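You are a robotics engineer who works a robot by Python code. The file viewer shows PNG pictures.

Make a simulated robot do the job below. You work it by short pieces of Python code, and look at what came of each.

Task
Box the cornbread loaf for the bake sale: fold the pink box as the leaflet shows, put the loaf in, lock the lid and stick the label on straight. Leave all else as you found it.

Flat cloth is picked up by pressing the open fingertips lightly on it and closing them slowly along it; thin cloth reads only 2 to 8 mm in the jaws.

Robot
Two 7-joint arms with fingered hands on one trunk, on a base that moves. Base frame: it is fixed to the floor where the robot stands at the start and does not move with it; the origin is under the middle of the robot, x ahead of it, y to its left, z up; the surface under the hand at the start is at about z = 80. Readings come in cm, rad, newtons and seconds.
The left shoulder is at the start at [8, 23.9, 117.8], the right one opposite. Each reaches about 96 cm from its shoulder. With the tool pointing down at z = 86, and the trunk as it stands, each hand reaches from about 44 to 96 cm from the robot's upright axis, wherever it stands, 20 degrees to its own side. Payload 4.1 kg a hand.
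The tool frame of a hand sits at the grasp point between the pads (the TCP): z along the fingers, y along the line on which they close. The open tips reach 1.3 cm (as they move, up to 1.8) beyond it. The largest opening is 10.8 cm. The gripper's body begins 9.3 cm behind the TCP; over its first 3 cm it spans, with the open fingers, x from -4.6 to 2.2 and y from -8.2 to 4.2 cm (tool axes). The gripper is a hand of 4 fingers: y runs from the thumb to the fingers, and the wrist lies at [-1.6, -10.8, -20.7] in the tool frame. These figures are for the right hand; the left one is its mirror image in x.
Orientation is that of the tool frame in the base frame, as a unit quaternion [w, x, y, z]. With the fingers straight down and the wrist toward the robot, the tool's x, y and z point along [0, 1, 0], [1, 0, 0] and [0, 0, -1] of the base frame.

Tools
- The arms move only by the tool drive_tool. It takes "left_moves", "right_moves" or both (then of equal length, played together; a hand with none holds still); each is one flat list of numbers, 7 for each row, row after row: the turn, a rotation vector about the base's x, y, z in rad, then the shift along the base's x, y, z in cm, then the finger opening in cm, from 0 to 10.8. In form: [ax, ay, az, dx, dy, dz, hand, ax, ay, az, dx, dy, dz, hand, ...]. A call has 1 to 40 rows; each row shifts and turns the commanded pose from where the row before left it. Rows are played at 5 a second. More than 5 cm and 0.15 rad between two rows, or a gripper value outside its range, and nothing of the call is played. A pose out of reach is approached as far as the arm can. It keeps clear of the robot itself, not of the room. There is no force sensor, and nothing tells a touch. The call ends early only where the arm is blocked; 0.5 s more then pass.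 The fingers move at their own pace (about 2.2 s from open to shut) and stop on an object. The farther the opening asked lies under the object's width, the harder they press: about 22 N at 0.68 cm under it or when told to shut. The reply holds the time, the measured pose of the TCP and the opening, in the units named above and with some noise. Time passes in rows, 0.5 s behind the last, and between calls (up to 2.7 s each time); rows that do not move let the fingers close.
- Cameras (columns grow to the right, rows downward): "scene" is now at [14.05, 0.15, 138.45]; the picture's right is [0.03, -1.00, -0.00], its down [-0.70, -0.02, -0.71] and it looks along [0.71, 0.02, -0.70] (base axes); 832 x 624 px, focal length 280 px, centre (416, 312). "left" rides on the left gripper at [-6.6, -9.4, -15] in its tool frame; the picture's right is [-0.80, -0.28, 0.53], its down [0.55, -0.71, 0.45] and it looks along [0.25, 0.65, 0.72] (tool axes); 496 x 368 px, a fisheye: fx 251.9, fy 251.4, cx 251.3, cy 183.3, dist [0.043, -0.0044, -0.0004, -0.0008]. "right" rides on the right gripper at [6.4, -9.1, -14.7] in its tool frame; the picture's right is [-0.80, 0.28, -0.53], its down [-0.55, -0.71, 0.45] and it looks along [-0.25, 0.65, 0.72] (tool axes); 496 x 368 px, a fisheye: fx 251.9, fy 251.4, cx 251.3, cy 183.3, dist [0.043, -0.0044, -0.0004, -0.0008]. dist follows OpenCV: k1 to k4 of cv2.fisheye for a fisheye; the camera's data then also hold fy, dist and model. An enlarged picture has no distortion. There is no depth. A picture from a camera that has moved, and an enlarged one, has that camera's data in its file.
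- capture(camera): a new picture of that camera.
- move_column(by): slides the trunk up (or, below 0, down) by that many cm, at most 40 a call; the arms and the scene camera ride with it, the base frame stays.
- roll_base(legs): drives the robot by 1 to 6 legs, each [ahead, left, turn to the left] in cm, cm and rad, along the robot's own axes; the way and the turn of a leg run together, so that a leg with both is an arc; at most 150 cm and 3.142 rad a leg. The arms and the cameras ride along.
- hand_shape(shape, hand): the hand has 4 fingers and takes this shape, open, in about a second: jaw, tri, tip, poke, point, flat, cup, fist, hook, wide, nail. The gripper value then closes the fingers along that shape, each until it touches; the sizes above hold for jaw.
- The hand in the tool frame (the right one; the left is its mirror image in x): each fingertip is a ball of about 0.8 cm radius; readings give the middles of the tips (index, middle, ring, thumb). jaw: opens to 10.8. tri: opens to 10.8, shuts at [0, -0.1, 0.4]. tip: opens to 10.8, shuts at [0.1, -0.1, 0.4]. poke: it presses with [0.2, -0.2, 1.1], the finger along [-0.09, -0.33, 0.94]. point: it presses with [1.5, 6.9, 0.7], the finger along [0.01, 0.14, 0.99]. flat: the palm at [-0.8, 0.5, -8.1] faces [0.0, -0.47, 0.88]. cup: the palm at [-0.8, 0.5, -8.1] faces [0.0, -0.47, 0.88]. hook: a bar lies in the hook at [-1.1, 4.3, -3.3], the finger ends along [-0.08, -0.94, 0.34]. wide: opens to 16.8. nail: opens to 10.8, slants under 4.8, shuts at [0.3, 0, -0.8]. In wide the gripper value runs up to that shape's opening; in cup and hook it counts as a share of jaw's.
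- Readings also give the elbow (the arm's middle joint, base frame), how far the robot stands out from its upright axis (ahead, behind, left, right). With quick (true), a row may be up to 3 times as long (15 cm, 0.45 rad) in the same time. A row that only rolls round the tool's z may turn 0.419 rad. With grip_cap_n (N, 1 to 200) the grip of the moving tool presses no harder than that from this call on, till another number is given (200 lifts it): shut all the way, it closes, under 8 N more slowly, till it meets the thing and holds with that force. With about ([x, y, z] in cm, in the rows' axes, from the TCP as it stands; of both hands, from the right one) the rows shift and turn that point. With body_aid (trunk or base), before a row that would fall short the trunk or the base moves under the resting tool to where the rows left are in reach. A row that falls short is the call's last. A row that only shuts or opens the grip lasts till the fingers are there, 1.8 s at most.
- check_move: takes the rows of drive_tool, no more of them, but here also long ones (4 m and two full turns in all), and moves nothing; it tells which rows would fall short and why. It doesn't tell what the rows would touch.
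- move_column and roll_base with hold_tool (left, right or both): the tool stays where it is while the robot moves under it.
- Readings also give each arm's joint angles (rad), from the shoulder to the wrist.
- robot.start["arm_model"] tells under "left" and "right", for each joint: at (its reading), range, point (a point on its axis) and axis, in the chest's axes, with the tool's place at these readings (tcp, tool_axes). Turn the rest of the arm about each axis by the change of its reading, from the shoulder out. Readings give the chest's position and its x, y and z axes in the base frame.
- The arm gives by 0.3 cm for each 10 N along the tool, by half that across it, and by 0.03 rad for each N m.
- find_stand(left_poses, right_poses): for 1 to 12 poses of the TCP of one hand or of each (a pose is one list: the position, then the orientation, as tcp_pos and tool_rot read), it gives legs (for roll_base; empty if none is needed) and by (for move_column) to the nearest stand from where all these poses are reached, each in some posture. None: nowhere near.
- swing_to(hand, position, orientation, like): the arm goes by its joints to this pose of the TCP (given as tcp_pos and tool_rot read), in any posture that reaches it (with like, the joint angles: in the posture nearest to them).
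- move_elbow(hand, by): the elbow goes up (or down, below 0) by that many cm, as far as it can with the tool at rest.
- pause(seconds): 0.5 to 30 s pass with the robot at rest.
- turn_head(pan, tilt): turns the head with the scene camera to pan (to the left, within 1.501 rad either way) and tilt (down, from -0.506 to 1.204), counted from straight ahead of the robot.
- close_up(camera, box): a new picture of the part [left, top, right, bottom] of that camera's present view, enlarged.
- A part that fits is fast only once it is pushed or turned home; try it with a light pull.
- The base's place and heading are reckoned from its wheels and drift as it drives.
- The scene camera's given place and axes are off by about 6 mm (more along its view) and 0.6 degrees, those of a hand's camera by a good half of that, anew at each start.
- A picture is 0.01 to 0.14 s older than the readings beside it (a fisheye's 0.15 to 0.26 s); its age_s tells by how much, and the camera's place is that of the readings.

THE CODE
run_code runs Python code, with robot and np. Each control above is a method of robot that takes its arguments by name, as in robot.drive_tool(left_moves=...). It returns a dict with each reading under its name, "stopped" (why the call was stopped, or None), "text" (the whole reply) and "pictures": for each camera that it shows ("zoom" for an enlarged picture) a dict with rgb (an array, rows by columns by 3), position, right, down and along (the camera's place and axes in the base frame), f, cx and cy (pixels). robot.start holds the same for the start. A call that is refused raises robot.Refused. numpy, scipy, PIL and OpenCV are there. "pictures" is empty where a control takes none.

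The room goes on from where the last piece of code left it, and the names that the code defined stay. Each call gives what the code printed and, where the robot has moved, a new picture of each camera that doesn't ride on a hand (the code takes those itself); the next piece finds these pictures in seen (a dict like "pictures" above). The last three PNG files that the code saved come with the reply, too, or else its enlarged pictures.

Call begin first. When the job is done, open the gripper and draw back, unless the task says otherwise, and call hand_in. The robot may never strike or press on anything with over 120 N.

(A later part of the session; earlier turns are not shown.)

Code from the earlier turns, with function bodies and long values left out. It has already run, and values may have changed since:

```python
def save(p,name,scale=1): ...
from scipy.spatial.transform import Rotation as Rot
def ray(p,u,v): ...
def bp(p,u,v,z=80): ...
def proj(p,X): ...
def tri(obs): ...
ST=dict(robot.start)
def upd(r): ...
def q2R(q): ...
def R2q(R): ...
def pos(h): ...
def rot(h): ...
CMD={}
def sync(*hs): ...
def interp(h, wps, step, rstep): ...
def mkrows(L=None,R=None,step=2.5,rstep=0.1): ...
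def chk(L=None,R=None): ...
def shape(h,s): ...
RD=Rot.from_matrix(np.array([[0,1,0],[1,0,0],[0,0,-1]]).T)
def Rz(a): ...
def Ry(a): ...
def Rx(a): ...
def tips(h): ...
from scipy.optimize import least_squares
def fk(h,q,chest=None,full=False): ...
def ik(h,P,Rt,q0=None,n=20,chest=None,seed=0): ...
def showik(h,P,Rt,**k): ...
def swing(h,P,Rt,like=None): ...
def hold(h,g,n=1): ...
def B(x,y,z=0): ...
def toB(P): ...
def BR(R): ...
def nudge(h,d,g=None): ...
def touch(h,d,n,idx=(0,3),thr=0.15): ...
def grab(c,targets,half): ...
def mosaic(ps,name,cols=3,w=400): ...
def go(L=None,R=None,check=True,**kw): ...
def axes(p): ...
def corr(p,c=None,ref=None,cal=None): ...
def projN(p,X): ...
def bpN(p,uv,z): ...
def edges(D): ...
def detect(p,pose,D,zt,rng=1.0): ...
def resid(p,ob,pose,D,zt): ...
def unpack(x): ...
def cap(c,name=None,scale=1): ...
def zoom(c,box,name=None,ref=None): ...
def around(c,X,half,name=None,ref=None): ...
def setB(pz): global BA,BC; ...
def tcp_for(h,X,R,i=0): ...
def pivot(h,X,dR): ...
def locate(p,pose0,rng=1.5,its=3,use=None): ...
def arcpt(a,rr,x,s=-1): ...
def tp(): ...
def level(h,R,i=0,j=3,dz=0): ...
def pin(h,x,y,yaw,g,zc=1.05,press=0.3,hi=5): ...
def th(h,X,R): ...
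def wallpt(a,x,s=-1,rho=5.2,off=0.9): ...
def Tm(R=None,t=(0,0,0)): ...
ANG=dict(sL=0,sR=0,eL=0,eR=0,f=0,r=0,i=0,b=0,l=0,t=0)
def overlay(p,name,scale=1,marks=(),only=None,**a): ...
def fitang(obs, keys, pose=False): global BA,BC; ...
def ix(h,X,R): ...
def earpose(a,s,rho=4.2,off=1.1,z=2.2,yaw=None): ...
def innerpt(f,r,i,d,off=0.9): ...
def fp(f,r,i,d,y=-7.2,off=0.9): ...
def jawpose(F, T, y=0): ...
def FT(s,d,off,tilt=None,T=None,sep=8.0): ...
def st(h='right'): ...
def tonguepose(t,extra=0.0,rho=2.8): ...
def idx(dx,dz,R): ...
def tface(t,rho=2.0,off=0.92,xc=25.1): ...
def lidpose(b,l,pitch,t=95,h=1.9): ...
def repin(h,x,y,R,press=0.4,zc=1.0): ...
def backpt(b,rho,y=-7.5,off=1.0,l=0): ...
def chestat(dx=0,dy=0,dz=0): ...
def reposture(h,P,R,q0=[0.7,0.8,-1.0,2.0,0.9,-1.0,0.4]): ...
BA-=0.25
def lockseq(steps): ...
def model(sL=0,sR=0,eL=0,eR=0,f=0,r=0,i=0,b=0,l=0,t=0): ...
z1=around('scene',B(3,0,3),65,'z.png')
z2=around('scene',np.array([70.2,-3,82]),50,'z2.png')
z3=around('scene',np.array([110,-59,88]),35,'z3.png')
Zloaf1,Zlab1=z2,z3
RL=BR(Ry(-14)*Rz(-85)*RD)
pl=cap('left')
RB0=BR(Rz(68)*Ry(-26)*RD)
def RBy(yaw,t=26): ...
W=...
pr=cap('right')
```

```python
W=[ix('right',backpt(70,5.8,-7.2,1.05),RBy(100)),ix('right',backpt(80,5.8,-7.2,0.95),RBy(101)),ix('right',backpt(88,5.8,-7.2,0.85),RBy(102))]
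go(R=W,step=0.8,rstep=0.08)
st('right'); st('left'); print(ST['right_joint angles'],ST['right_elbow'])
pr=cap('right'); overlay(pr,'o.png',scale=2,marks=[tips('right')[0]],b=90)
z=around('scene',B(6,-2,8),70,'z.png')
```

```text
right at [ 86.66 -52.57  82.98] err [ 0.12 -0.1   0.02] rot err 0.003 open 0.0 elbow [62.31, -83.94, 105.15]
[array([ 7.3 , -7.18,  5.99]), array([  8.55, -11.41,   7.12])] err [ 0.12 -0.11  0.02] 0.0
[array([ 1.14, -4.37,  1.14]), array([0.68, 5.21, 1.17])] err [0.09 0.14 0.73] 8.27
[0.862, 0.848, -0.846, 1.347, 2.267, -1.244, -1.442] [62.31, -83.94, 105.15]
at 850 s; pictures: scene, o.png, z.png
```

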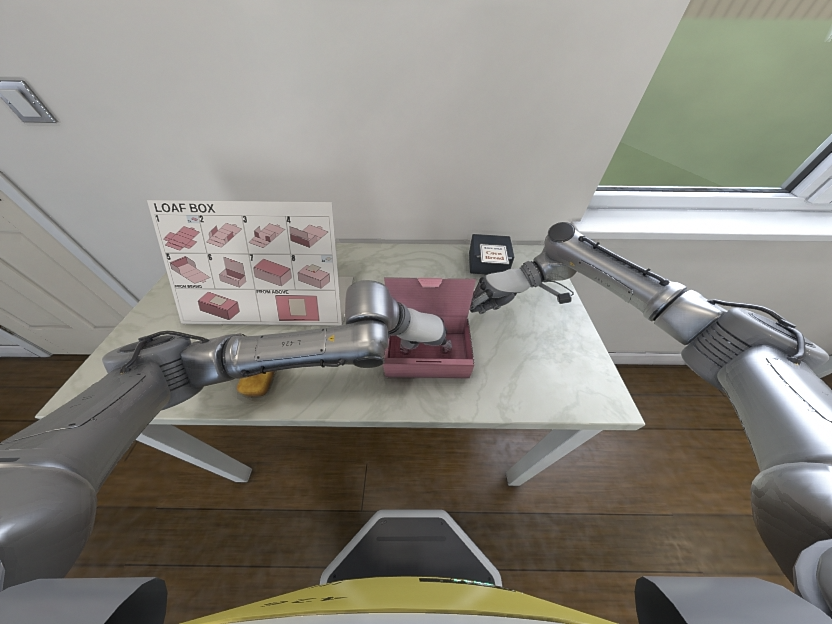

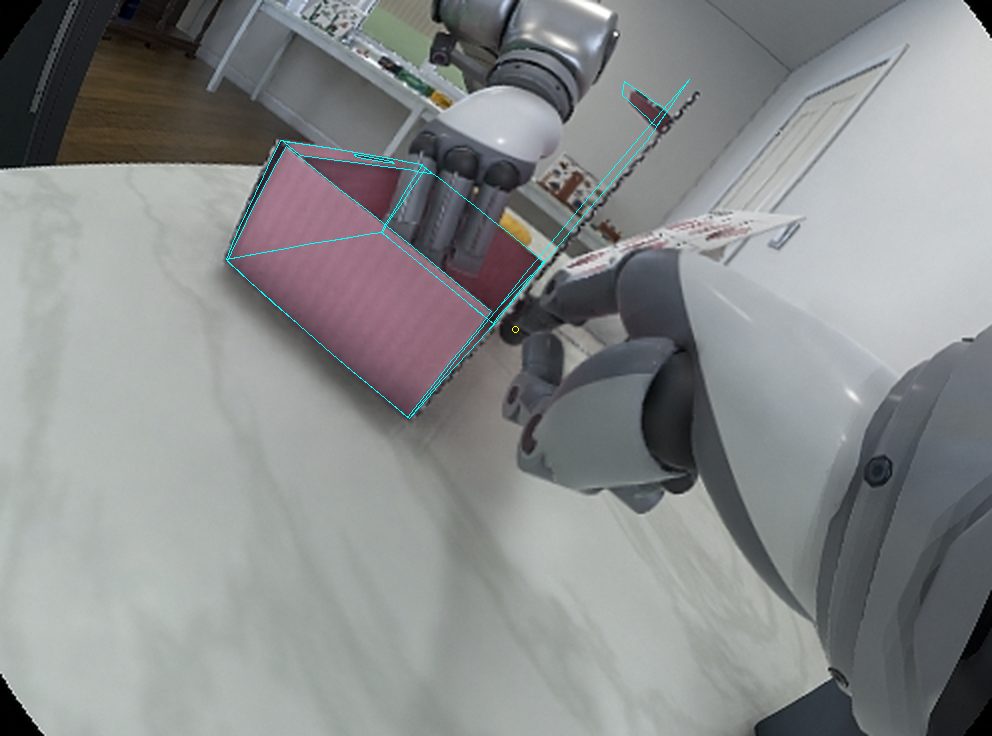

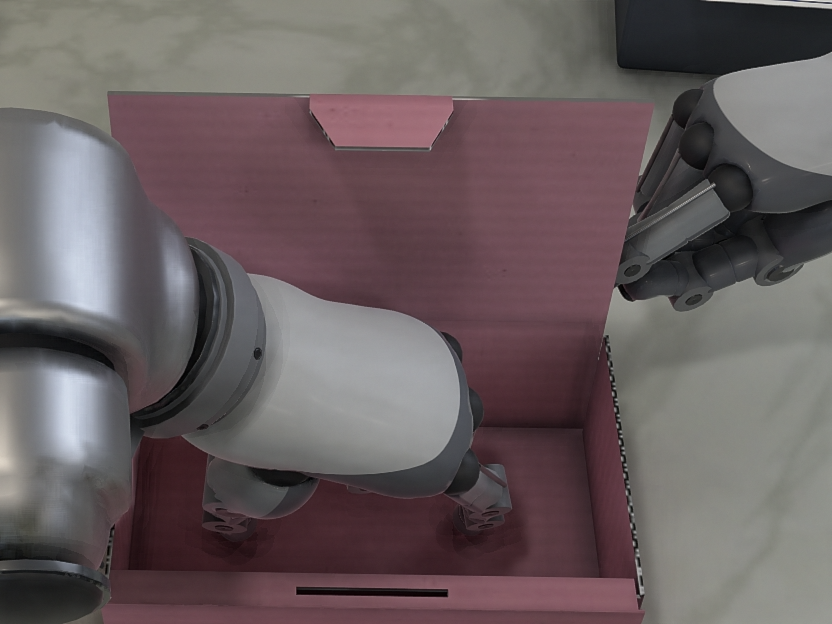

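```python
touch('right',Rz(BA).apply([-0.15,0,0]),4,idx=(0,),thr=0.18)
upd(robot.pause(seconds=30))
pr=cap('right'); z=around('right',B(6,-9.5,7),90,'z.png',ref=pr); overlay(z,'z.png',b=90)
z2=around('scene',B(6,-2,8),70,'z2.png')
```

```text
cmd [  9.72 -12.8    2.96] lag 0.03 tips give [-0.03] tips [array([ 7.14, -7.1 ,  6.12])]
cmd [  9.57 -12.8    2.96] lag 0.07 tips give [-0.12] tips [array([ 6.94, -7.26,  6.07])]
cmd [  9.42 -12.8    2.96] lag -0.01 tips give [0.13] tips [array([ 6.96, -7.43,  6.03])]
cmd [  9.27 -12.8    2.96] lag 0.13 tips give [0.1] tips [array([ 6.94, -7.3 ,  6.03])]
at 883 s; pictures: scene, z.png, z2.png
```

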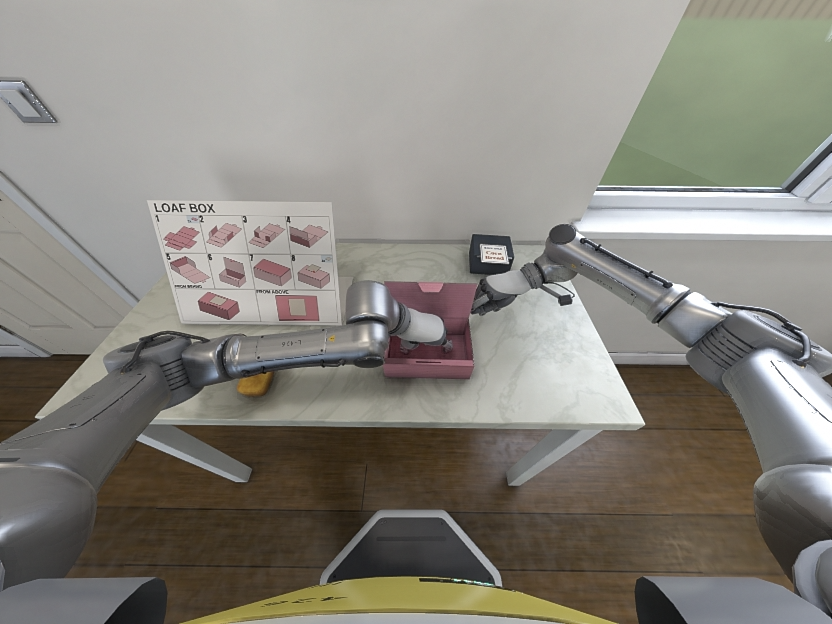

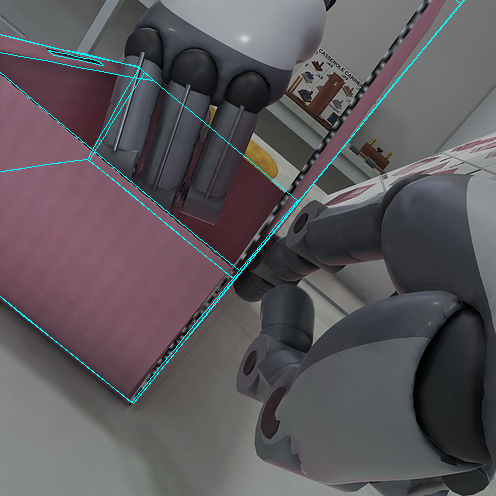

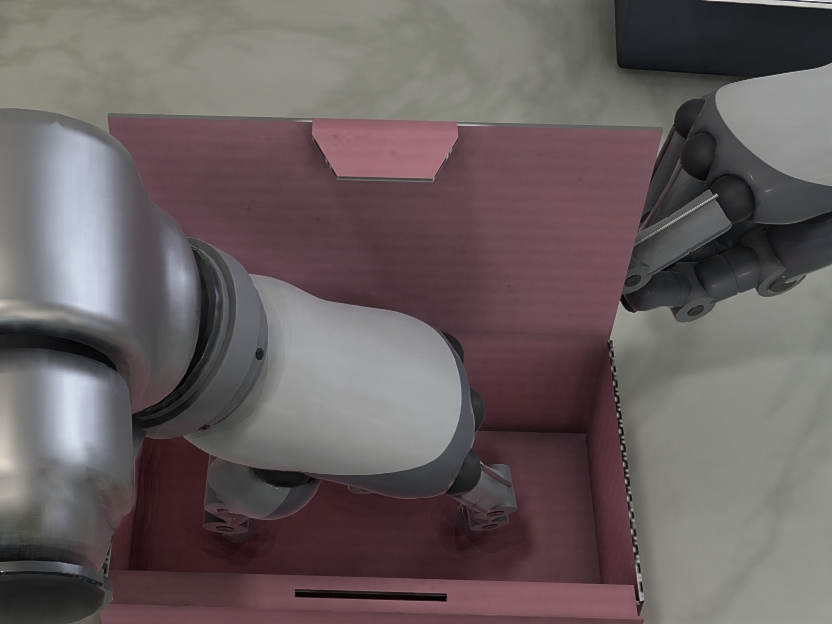

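```python
upd(robot.pause(seconds=30))
W=[ix('right',backpt(75,5.8,-7.3,1.05),RBy(101)),ix('right',backpt(55,5.8,-7.6,1.2),RBy(100)),ix('right',backpt(50,6.2,-13,1.2),RBy(98))]
go(R=W,step=1.2,rstep=0.08)
pr=cap('right'); overlay(pr,'o.png',scale=2,b=70)
z2=around('scene',B(6,-2,8),70,'z2.png')
```

```text
right at [ 90.48 -58.19  80.94] err [ 0.12  0.1  -0.13] rot err 0.004 open 10.36 elbow [63.14, -83.04, 104.87]
at 915 s; pictures: scene, o.png, z2.png
```

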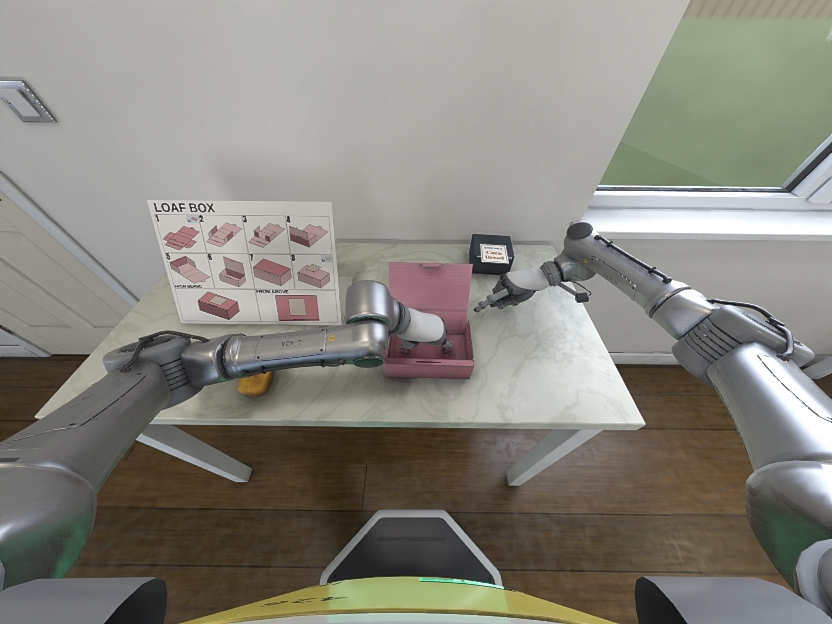

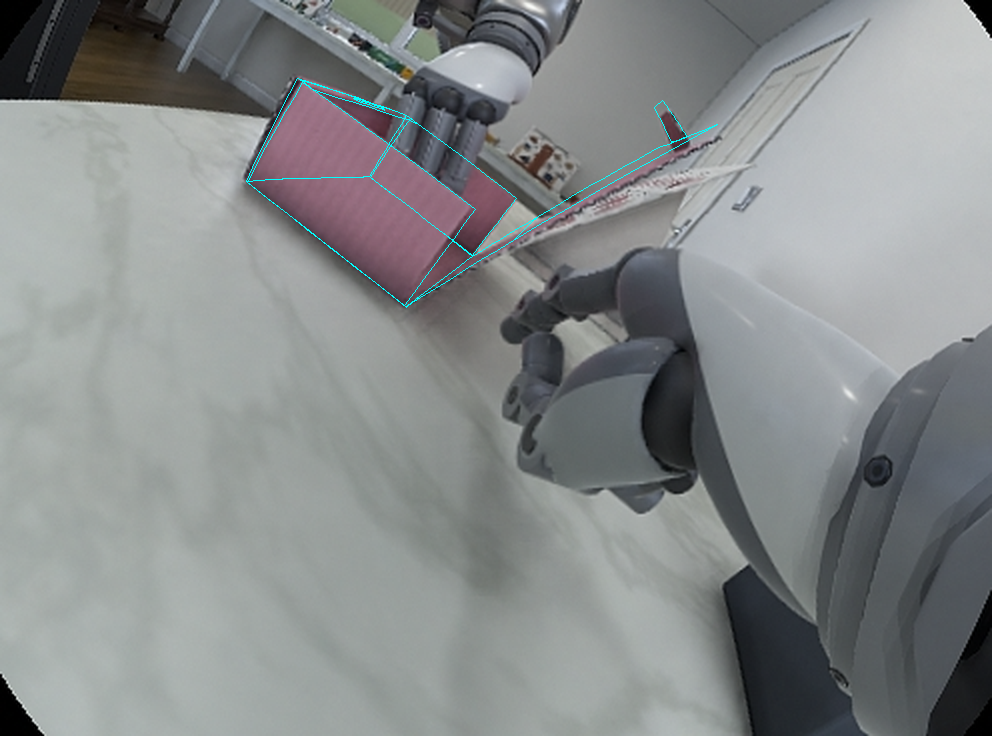

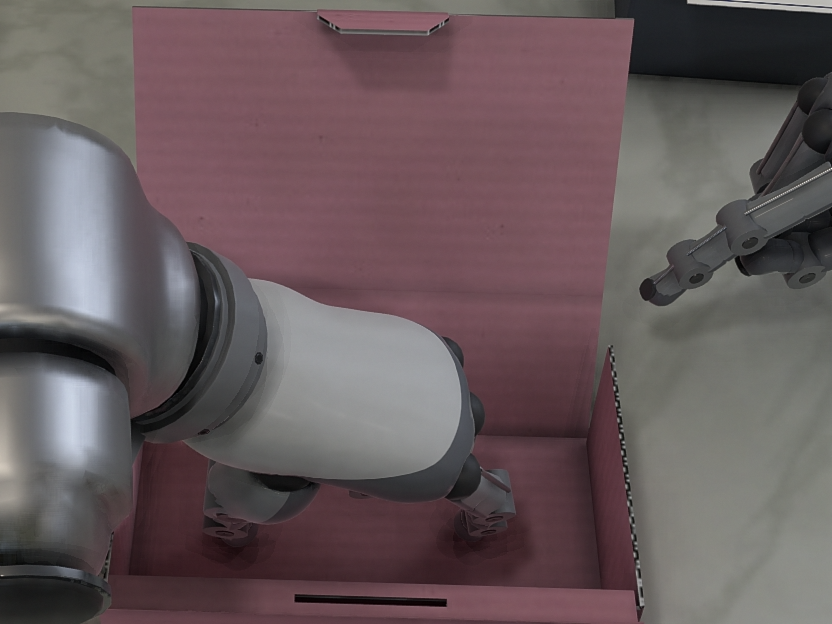

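```python
ANG['b']=68
Rq=RBy(75,24)
W=[ix('right',B(6,-16,8),RBy(90)),ix('right',B(-9.5,-15,7),Rq),ix('right',B(-9.3,-6.5,5.4),Rq),ix('right',B(-8.1,-6.5,5.4),Rq)]
go(R=W,step=3)
st('right'); print(ST['right_joint angles'])
a=around('scene',B(-5,-5,5),35)
touch('right',Rz(BA).apply([0.2,0,0]),7,idx=(0,),thr=0.3)
b=around('scene',B(-5,-5,5),35)
mosaic([a,b],'a.png',cols=2,w=700); st('left')
```

```text
right at [ 68.45 -53.42  82.48] err [-0.01 -0.15 -0.12] rot err 0.003 open 10.36 elbow [49.78, -96.92, 113.79]
[array([-8.13, -6.65,  5.27]), array([ -8.82, -10.86,   6.55])] err [-0.01 -0.15 -0.12] 10.36
[0.7, 1.377, -1.332, 2.351, 1.454, -0.134, -0.48]
cmd [ -8.02 -12.84   2.6 ] lag -0.04 tips give [-0.] tips [array([-7.88, -6.63,  5.29])]
cmd [ -7.82 -12.84   2.6 ] lag -0.11 tips give [-0.] tips [array([-7.62, -6.7 ,  5.35])]
cmd [ -7.62 -12.84   2.6 ] lag -0.13 tips give [0.09] tips [array([-7.5 , -6.51,  5.29])]
cmd [ -7.42 -12.84   2.6 ] lag -0.02 tips give [0.02] tips [array([-7.35, -6.51,  5.46])]
cmd [ -7.22 -12.84   2.6 ] lag 0.12 tips give [-0.06] tips [array([-7.22, -6.65,  5.23])]
cmd [ -7.02 -12.84   2.6 ] lag 0.06 tips give [-0.] tips [array([-7.04, -6.51,  5.38])]
cmd [ -6.82 -12.84   2.6 ] lag 0.14 tips give [0.01] tips [array([-6.92, -6.63,  5.39])]
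[array([ 0.98, -4.29,  0.94]), array([0.73, 5.18, 1.09])] err [0.06 0.12 0.62] 7.83
at 923 s; pictures: scene, a.png
```

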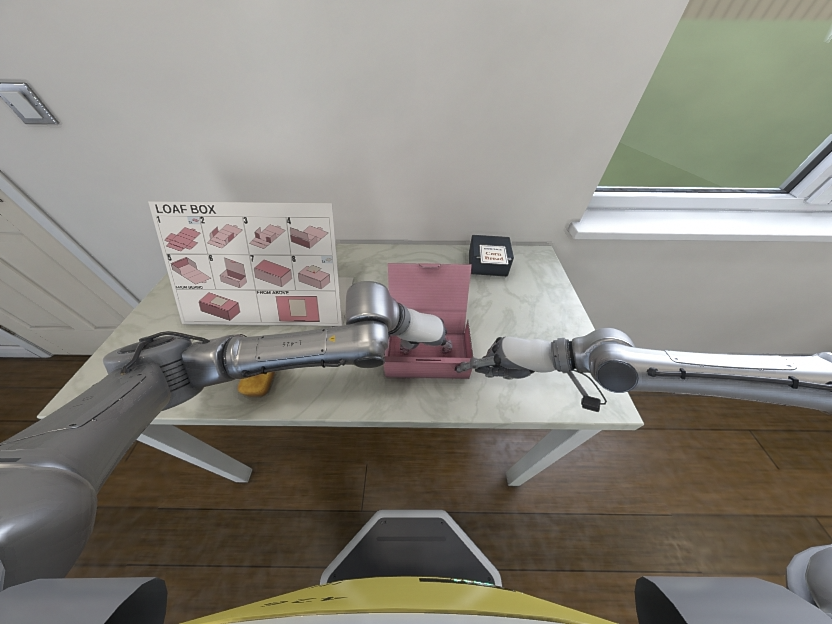

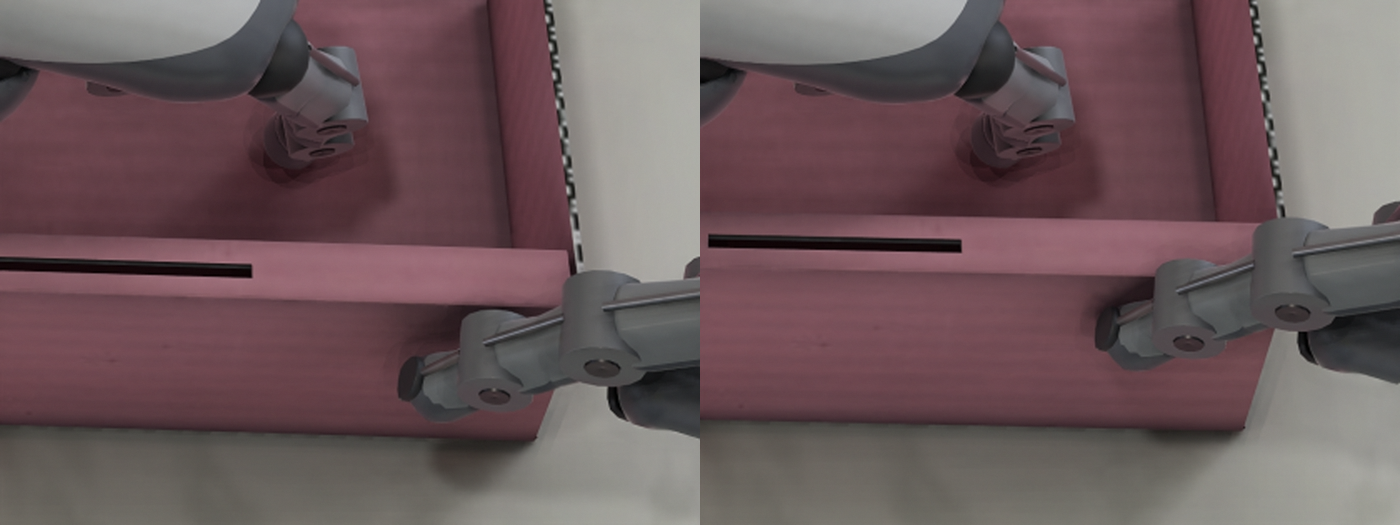

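```python
upd(robot.pause(seconds=30))
b=around('scene',B(-5,-5,5),35)
go(R=[ix('right',B(-9,-6.6,5.4),Rq),ix('right',B(-9,-16,8),Rq)],step=1.5)
c=around('scene',B(-5,-5,5),35)
mosaic([b,c],'a.png',cols=2,w=700)
go(L=[(CMD['left'][0]+[0,0,2],None),(CMD['left'][0]+[-2,0,13],None)],step=2)
z1=around('scene',B(2,0,5),70,'z.png'); overlay(z1,'o.png')
```

```text
right at [ 67.86 -62.82  85.27] err [-0.    0.08  0.03] rot err 0.003 open 10.37 elbow [42.04, -99.61, 116.77]
left at [ 74.61 -39.65  93.61] err [ 0.04  0.17 -0.09] rot err 0.006 open 8.27 elbow [62.06, 3.68, 105.06]
at 957 s; pictures: scene, a.png, z.png, o.png
```

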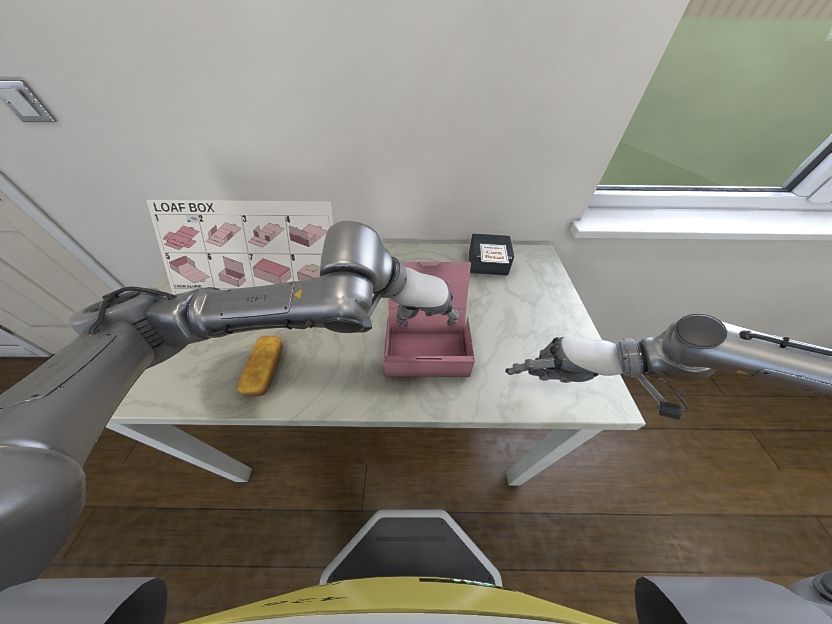

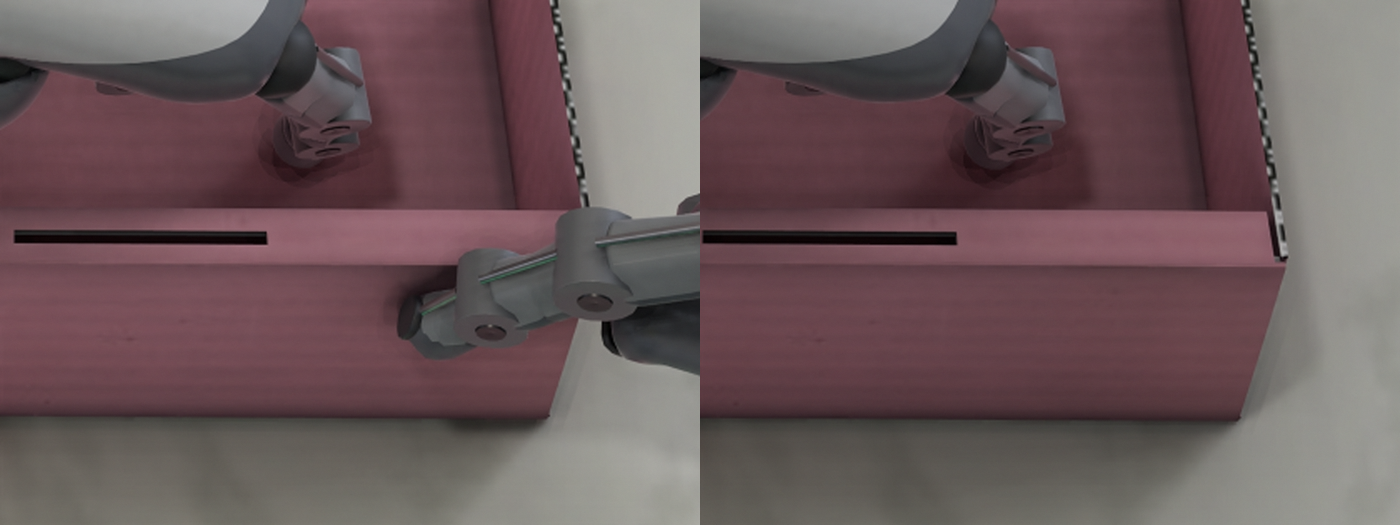

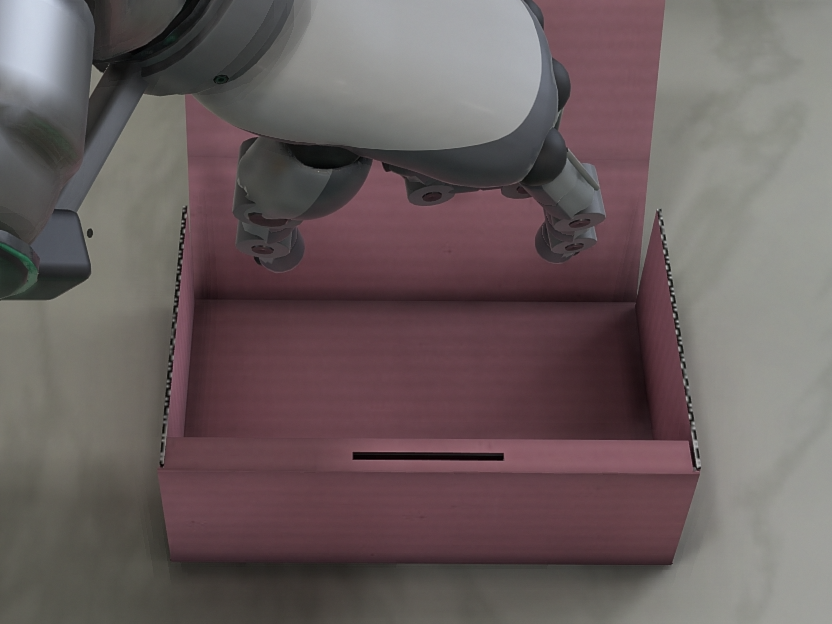

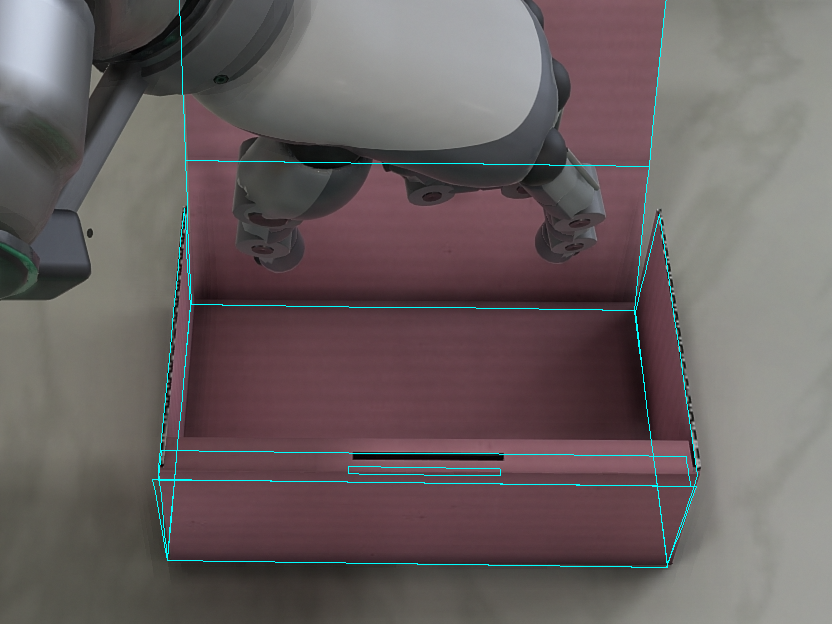

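```python
ANG['r']=90
fitang([(z1,'front',3,169,561),(z1,'front',0,672,564),(z1,'front',2,159,471),(z1,'front',1,700,474),(z1,'sideL',2,185,206),(z1,'sideR',2,660,209),(z1,'floor',3,636,302),(z1,'rslot',3,353,460),(z1,'rslot',0,504,461)],['f','sL','sR'],pose=True)
RG=Rz(-88)*RD
for P in ([70,-3,96],[70,-3,83]): showik('left',P,RG); print()
showik('left',B(0.3,0,3.5),BR(RD)); print(); showik('left',B(-1,0,16),BR(RD))
go(L=[(np.array([69,-22,97.]),RG,10.8),(np.array([69.5,-3,95.]),RG,10.8)])
shape('left','jaw')
print(ST['left_joint angles'],ST['left_elbow'])
pl=cap('left'); save(pl,'l.png')
zl=around('left',np.array([70.2,-3,83]),110,'z.png',ref=pl)
```

```text
{'f': 89.7, 'sL': 91.3, 'sR': 89.3} [ 76.29 -40.19  80.  ] 2.95 res [ 3. -2. -2. -2. -1. -1. -1. -2. -0.  1. -0.  1. -1.  4.  0.  2.  0.  2.]
   [ 0.96  1.58 -1.22  1.8  -0.83  1.06  1.7 ] margin 0.72 elbow [ 41.74  21.95 123.32]
   [ 0.55  1.46 -0.46  2.11  2.05 -1.23 -0.9 ] margin 0.40 elbow [ 40.17  22.48 116.97]
   [-0.98  2.42  0.32  1.83 -0.03  0.79  1.05] margin 0.15 elbow [ 45.47  13.91 137.71]
   [ 2.04  0.17  2.42  2.14  1.34  1.62 -0.14] margin 0.15 elbow [ 67.38 -20.89 135.16]

   [ 0.73  1.41 -1.19  1.68 -0.94  0.93  1.59] margin 0.83 elbow [ 43.32  21.5  115.71]
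   [ 0.43  1.31 -0.62  2.04  1.84 -1.1  -1.01] margin 0.48 elbow [ 40.37  21.48 110.36]
   [ 1.73  0.07  2.48  2.04  1.63  1.65 -0.22] margin 0.09 elbow [ 69.98 -21.01 122.35]
   [ 1.64  0.02  2.33  1.64 -1.4  -1.76 -2.96] margin 0.04 elbow [ 69.87 -21.61 118.91]

   [ 1.7   0.4  -1.83  1.83 -2.24  1.21 -1.1 ] margin 0.62 elbow [ 70.15 -13.76 125.36]
   [ 1.13  0.47 -1.53  2.1   0.47 -1.66  1.88] margin 0.34 elbow [ 66.01  -5.06 105.42]
   [ 0.69  0.25 -1.11  2.02  0.11 -1.85  1.33] margin 0.15 elbow [56.46 -9.48 90.65]
   [ 0.35 -0.12 -0.41  2.03  2.86  1.8  -2.75] margin 0.00 elbow [ 45.57 -20.76  83.91]

   [ 1.92  0.53 -1.73  1.95 -1.99  1.24 -1.19] margin 0.57 elbow [ 67.57 -11.74 135.2 ]
   [ 1.7   0.59 -1.71  2.3   0.89 -1.48  2.18] margin 0.22 elbow [ 68.94  -6.96 127.44]
left at [69.56 -2.98 95.01] err [0.06 0.02 0.01] rot err 0.005 open 10.18 elbow [39.88, 22.88, 119.91]
left jaw 10.15 [[-0.77, 6.21, 0.33], [0.94, 5.5, 0.5], [3.0, 5.36, 0.09], [0.72, -6.12, 0.2]]
[0.628, 1.536, -0.613, 2.14, 2.094, -1.126, -0.956] [39.81, 22.83, 119.86]
at 962 s; pictures: scene, l.png, z.png
```

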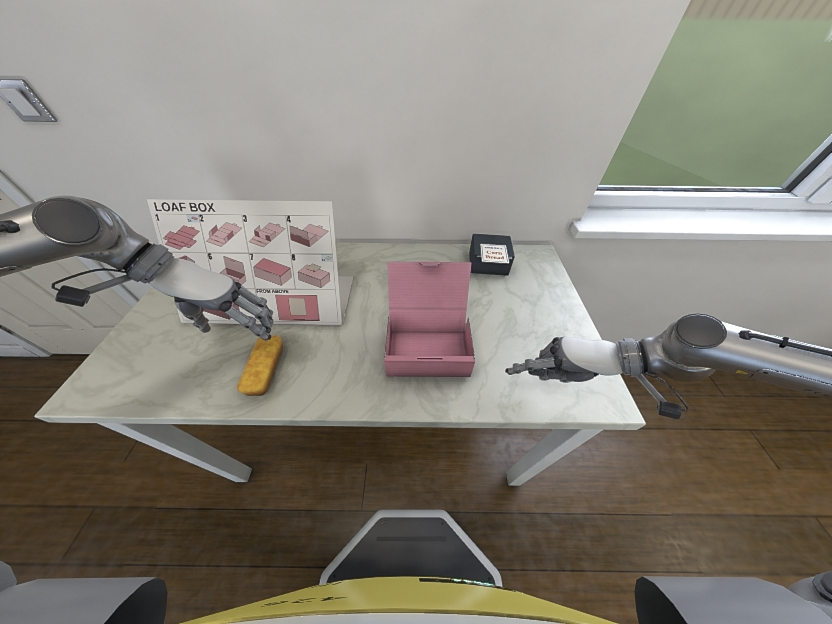

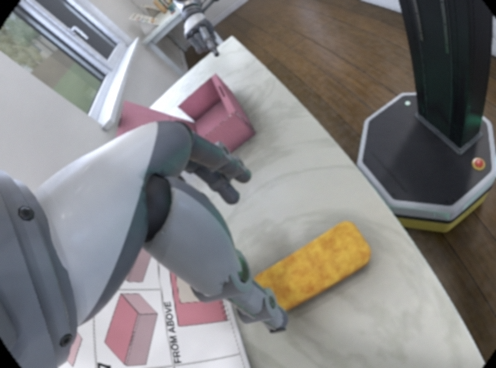

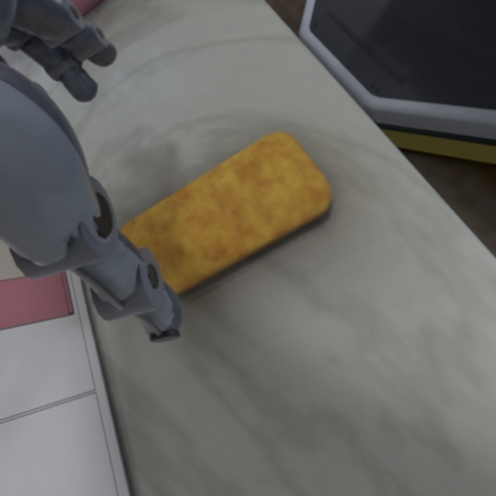

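```python
import cv2
def omask(p):
    a=p['rgb'].astype(float); m=((a[...,0]-a[...,2])>0.42*a[...,0])&(a[...,1]>1.25*a[...,2])&(a[...,0]>35)
    m=cv2.morphologyEx(m.astype(np.uint8),cv2.MORPH_OPEN,np.ones((3,3)))
    n,lab,s,_=cv2.connectedComponentsWithStats(m); k=1+np.argmax(s[1:,4]); return lab==k
sph=np.array([[np.cos(a)*np.cos(e),np.sin(a)*np.cos(e),np.sin(e)] for a in np.linspace(0,2*np.pi,24,endpoint=False) for e in np.linspace(-1.57,1.57,11)])
def loafpts(x):
    cx,cy,a,L,Wd,H,r=x
    c=np.array([[i*(L/2-r),j*(Wd/2-r),H/2+k*(H/2-r)] for i in(-1,1) for j in(-1,1) for k in(-1,1)])
    return Rz(a).apply((c[:,None]+r*sph[None]).reshape(-1,3))+[cx,cy,80]
pr=cap('right')
obs=[]
for p,angs in((Zloaf1,np.arange(0,360,6)),(zl,np.r_[np.arange(-124,64,6)])):
    m=omask(p); v,u=np.nonzero(m); D=np.c_[np.cos(np.radians(angs)),np.sin(np.radians(angs))]
    obs.append((p,D,(np.c_[u,v]@D.T).max(0)+0.5))
def f(x):
    P=loafpts(x); return np.concatenate([((projN(p,P)@D.T).max(0)-s) for p,D,s in obs])
s=least_squares(f,[70,-3,2,14.5,5.3,4.5,1.2]); LF=s.x; print(LF.round(2),np.abs(s.fun).mean(),np.abs(s.fun).max())
```

```text
[70.04 -2.84  3.85 14.22  5.5   4.2   1.41] 1.9104962017123097 8.775319347187974
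at 962 s; pictures: none, as the robot has not moved
```

```python
RG=Rz(-90+LF[2])*RD
G=np.r_[LF[:2],82.6]-RG.apply([0.5,0,0])
go(L=[(G+[0,0,7],RG,8.6),(G,RG,8.6)],step=2)
a=cap('left')
r=upd(robot.drive_tool(left_moves=[0,0,0,0,0,0,6.2]*2,grip_cap_n=8)); CMD['left'][2]=6.2
print(ST['left_opening'])
r=upd(robot.drive_tool(left_moves=[0,0,0,0,0,0,0]*4,grip_cap_n=8)); CMD['left'][2]=0
print(ST['left_opening'],tips('left').round(2))
b=cap('left'); mosaic([a,b],'a.png',cols=2,w=600)
z=around('scene',np.array([70.2,-3,84]),55,'z.png')
```

```text
left at [69.52 -2.65 82.4 ] err [-0.03  0.22 -0.2 ] rot err 0.003 open 8.58 elbow [40.13, 22.13, 113.25]
6.25
4.88 [[68.81 -5.72 81.98]
 [70.74 -5.63 82.03]
 [72.56 -5.68 82.41]
 [69.55  0.83 82.05]]
at 967 s; pictures: scene, a.png, z.png
```

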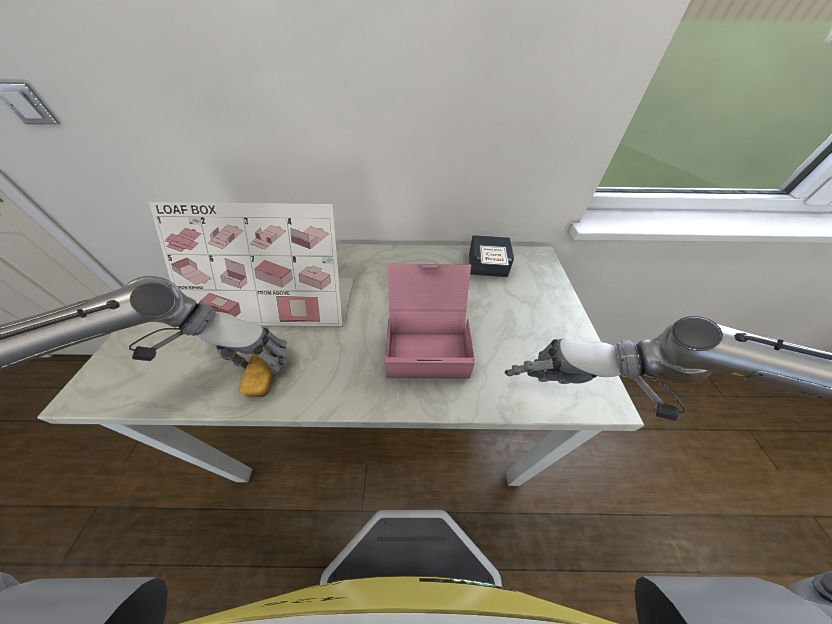

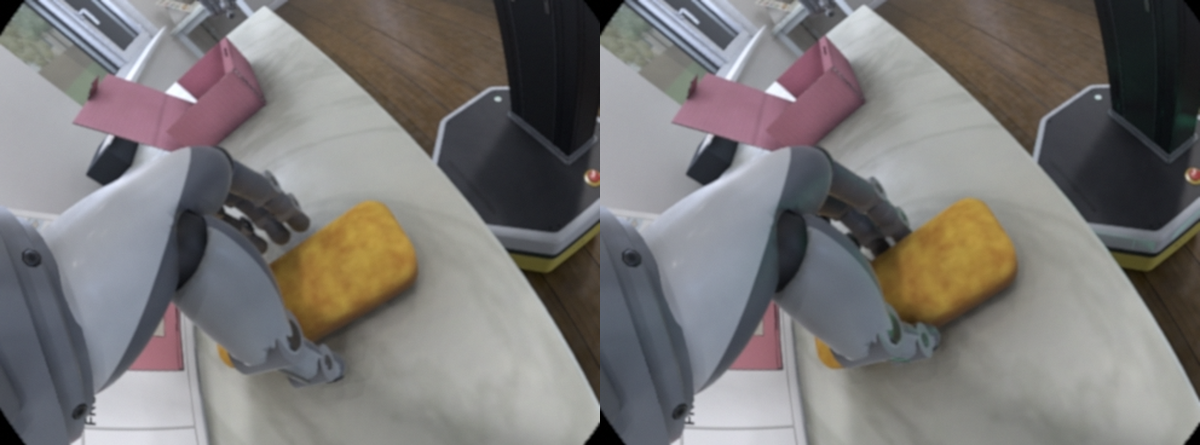

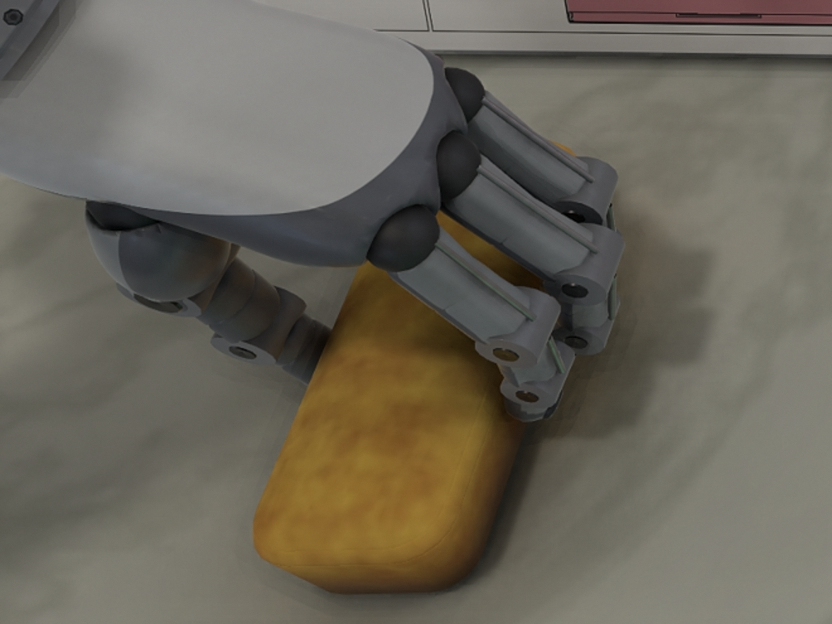

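```python
def bpplane(p,u,v,P0,n):
    a=bp(p,u,v,80.); b=bp(p,u,v,90.); d=b-a; t=((np.array(P0)-a)@n)/(d@n); return a+t*d
Rt=rot('left'); P0=pos('left'); nx=Rt.apply([1,0,0])
for nm,(u,v),xx in(('thIP',(240,352),-0.6),('thMCP',(155,305),-0.7),('ixDIP',(526,397),-1.7),('ixPIP',(505,353),-1.8),('ixMCP',(403,238),-1.2)):
    print(nm,Rt.inv().apply(bpplane(z,u,v,P0+xx*nx,nx)-P0).round(1))
go(L=[(CMD['left'][0]+[0,0,3],None)],step=1)
upd(robot.pause(seconds=1.5)); print(ST['left_opening'])
c=cap('left'); mosaic([b,c],'a.png',cols=2,w=600)
z=around('scene',np.array([70.2,-3,85]),55,'z.png')
```

```text
thIP [-0.6 -4.3 -1.8]
thMCP [-0.7 -5.3 -4.5]
ixDIP [-1.7  4.  -1. ]
ixPIP [-1.8  4.4 -3.6]
ixMCP [-1.2  3.4 -8.5]
left at [69.44 -2.57 85.51] err [-0.11  0.3  -0.09] rot err 0.003 open 4.79 elbow [40.0, 22.22, 115.43]
4.74
at 970 s; pictures: scene, a.png, z.png
```

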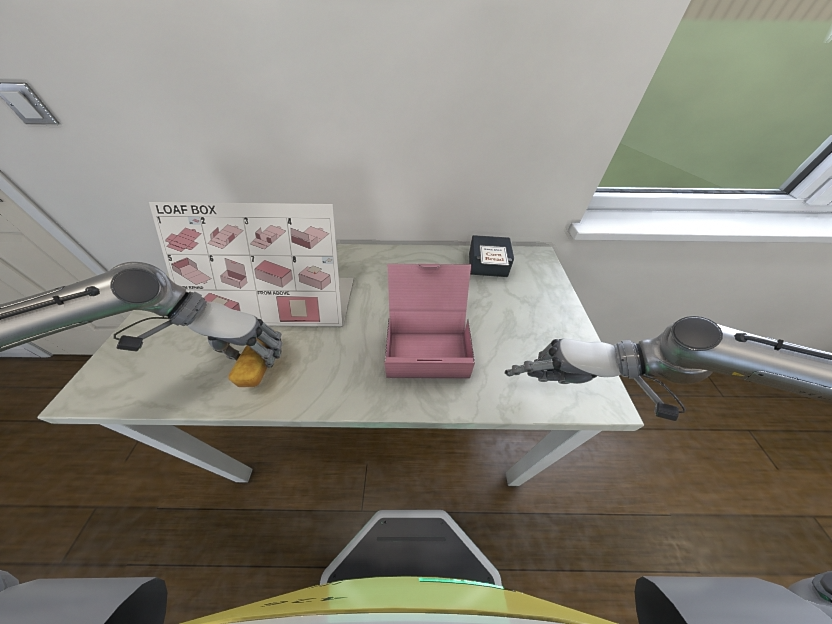

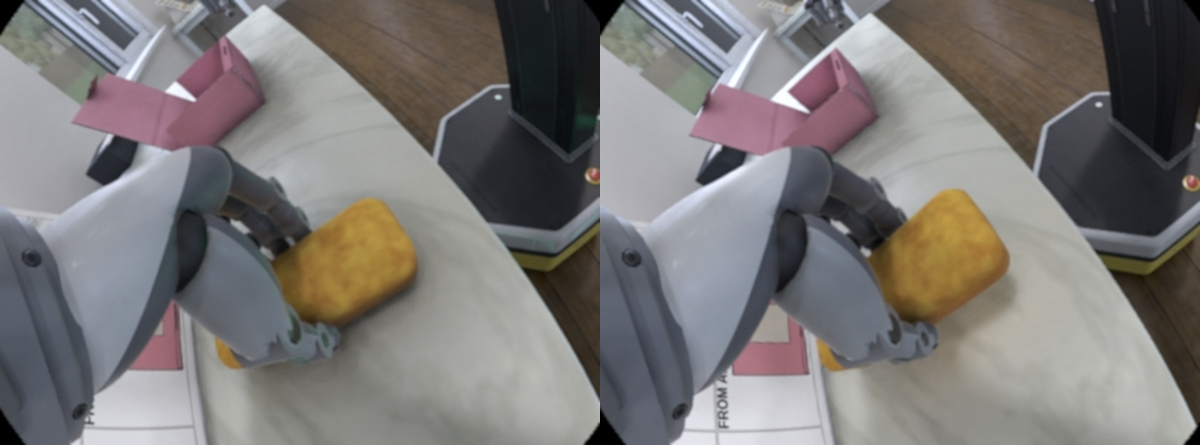

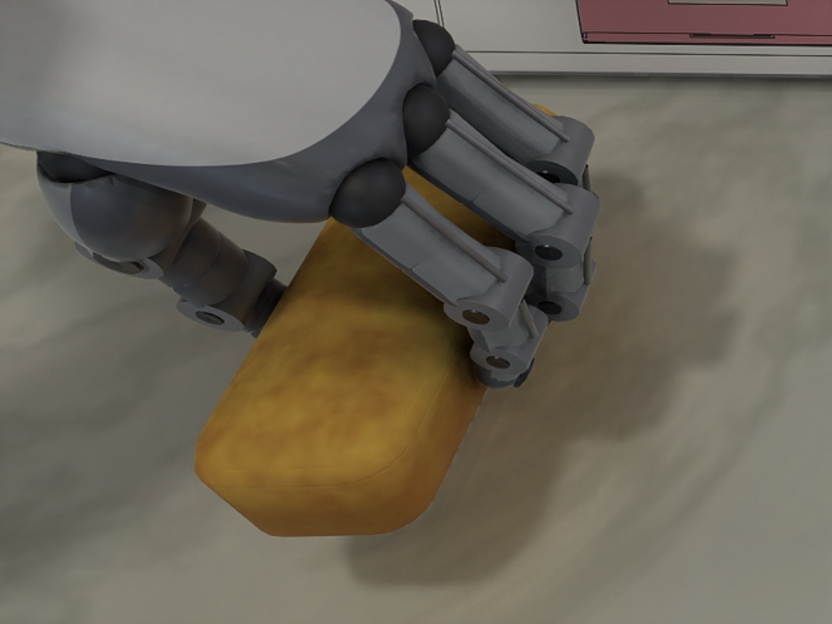

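```python
def omask_all(p):
    a=p['rgb'].astype(float); m=((a[...,0]-a[...,2])>0.50*a[...,0])&(a[...,1]>1.4*a[...,2])&(a[...,0]>50)
    m=cv2.morphologyEx(m.astype(np.uint8),cv2.MORPH_OPEN,np.ones((3,3))); return m>0
LB=loafpts([0,0,0,*LF[3:]])-[0,0,80+LF[5]/2]
def fitloaf(views,x0):
    obs=[]
    for p,angs in views:
        m=omask(p) if not isinstance(angs,tuple) else omask_all(p); angs=np.array(angs); v,u=np.nonzero(m); D=np.c_[np.cos(np.radians(angs)),np.sin(np.radians(angs))]
        obs.append((p,D,(np.c_[u,v]@D.T).max(0)+0.5))
    def f(x):
        P=Rot.from_euler('xyz',x[3:],degrees=True).apply(LB)+x[:3]
        return np.concatenate([((projN(p,P)@D.T).max(0)-s)/p['f']*500 for p,D,s in obs])
    s=least_squares(f,x0,loss='soft_l1'); print(s.x.round(2),np.abs(s.fun).mean()); return s.x
def drawloaf(p,x,name=None):
    P=Rot.from_euler('xyz',x[3:],degrees=True).apply(LB)+x[:3]; uv=projN(p,P).astype(np.float32); h=cv2.convexHull(uv)
    im=p['rgb'].copy(); cv2.polylines(im,[h.round().astype(np.int32)],True,(0,255,255),1); return {**p,'rgb':im}
zl=around('left',np.array([70,-3,85]),130)
xl=fitloaf([(z,tuple(np.r_[np.arange(25,215,6),np.arange(270,300,6)])),(zl,tuple(np.r_[np.arange(-130,50,6),np.arange(110,150,6)]))],[70,-2.8,85,0,0,0])
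mosaic([drawloaf(z,xl),drawloaf(zl,xl)],'a.png',cols=2,w=600); print(tips('left').round(2),ST['left_opening'])
```

```text
[70.32 -2.66 85.45  3.39  9.04  4.18] 0.9230542354746586
[[68.82 -5.75 85.17]
 [70.74 -5.68 85.23]
 [72.46 -5.73 85.57]
 [69.52  0.66 85.34]] 4.74
at 970 s; pictures: a.png
```

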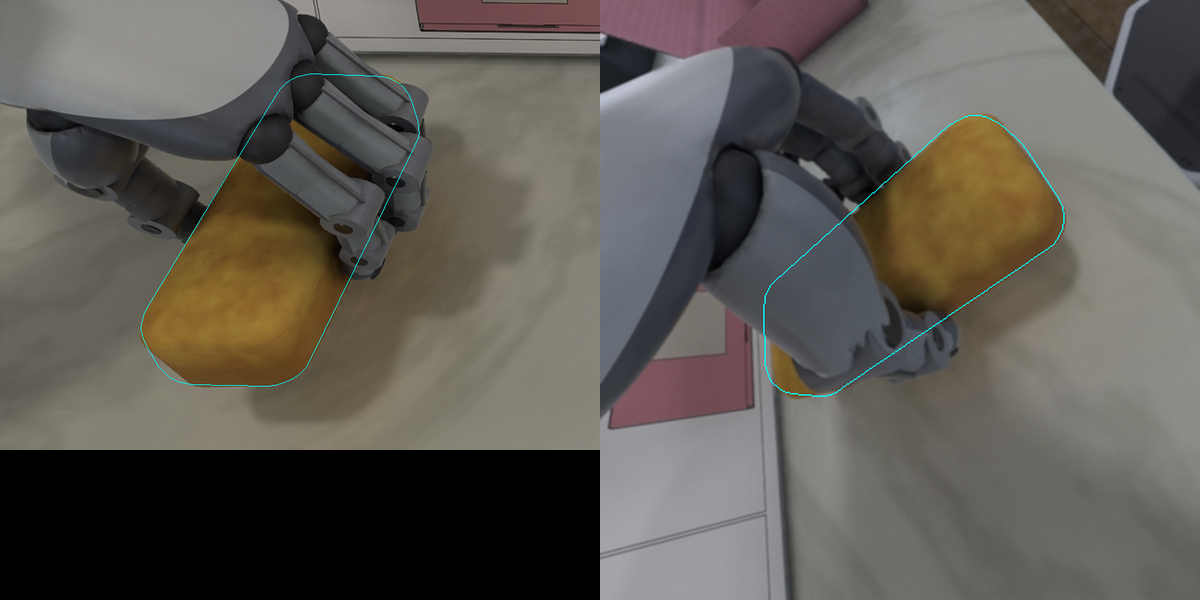

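```python
go(L=[(CMD['left'][0]+[0,0,-2.0],None),(CMD['left'][0]+[0,0,-3.0],None)],step=0.5)
hold('left',7.5,3)
z=around('scene',np.array([70.2,-3,84]),55); zl=around('left',np.array([70,-3,82]),130)
VA=lambda z,zl:[(z,tuple(np.r_[np.arange(25,215,6)])),(zl,tuple(np.r_[np.arange(-130,50,6),np.arange(110,150,6)]))]
xl=fitloaf(VA(z,zl),[70,-2.8,82,0,0,0])
mosaic([drawloaf(z,xl),drawloaf(zl,xl)],'a.png',cols=2,w=600); print(tips('left').round(2),ST['left_opening'])
```

```text
left at [69.61 -2.76 82.53] err [ 0.06  0.11 -0.07] rot err 0.006 open 4.66 elbow [40.34, 22.21, 113.21]
[70.4  -2.46 81.91 23.76  2.04  5.94] 1.1869722519189607
[[69.08 -7.27 82.09]
 [70.98 -7.18 82.18]
 [72.74 -7.16 82.57]
 [69.81  1.74 82.21]] 7.5
at 973 s; pictures: scene, a.png
```

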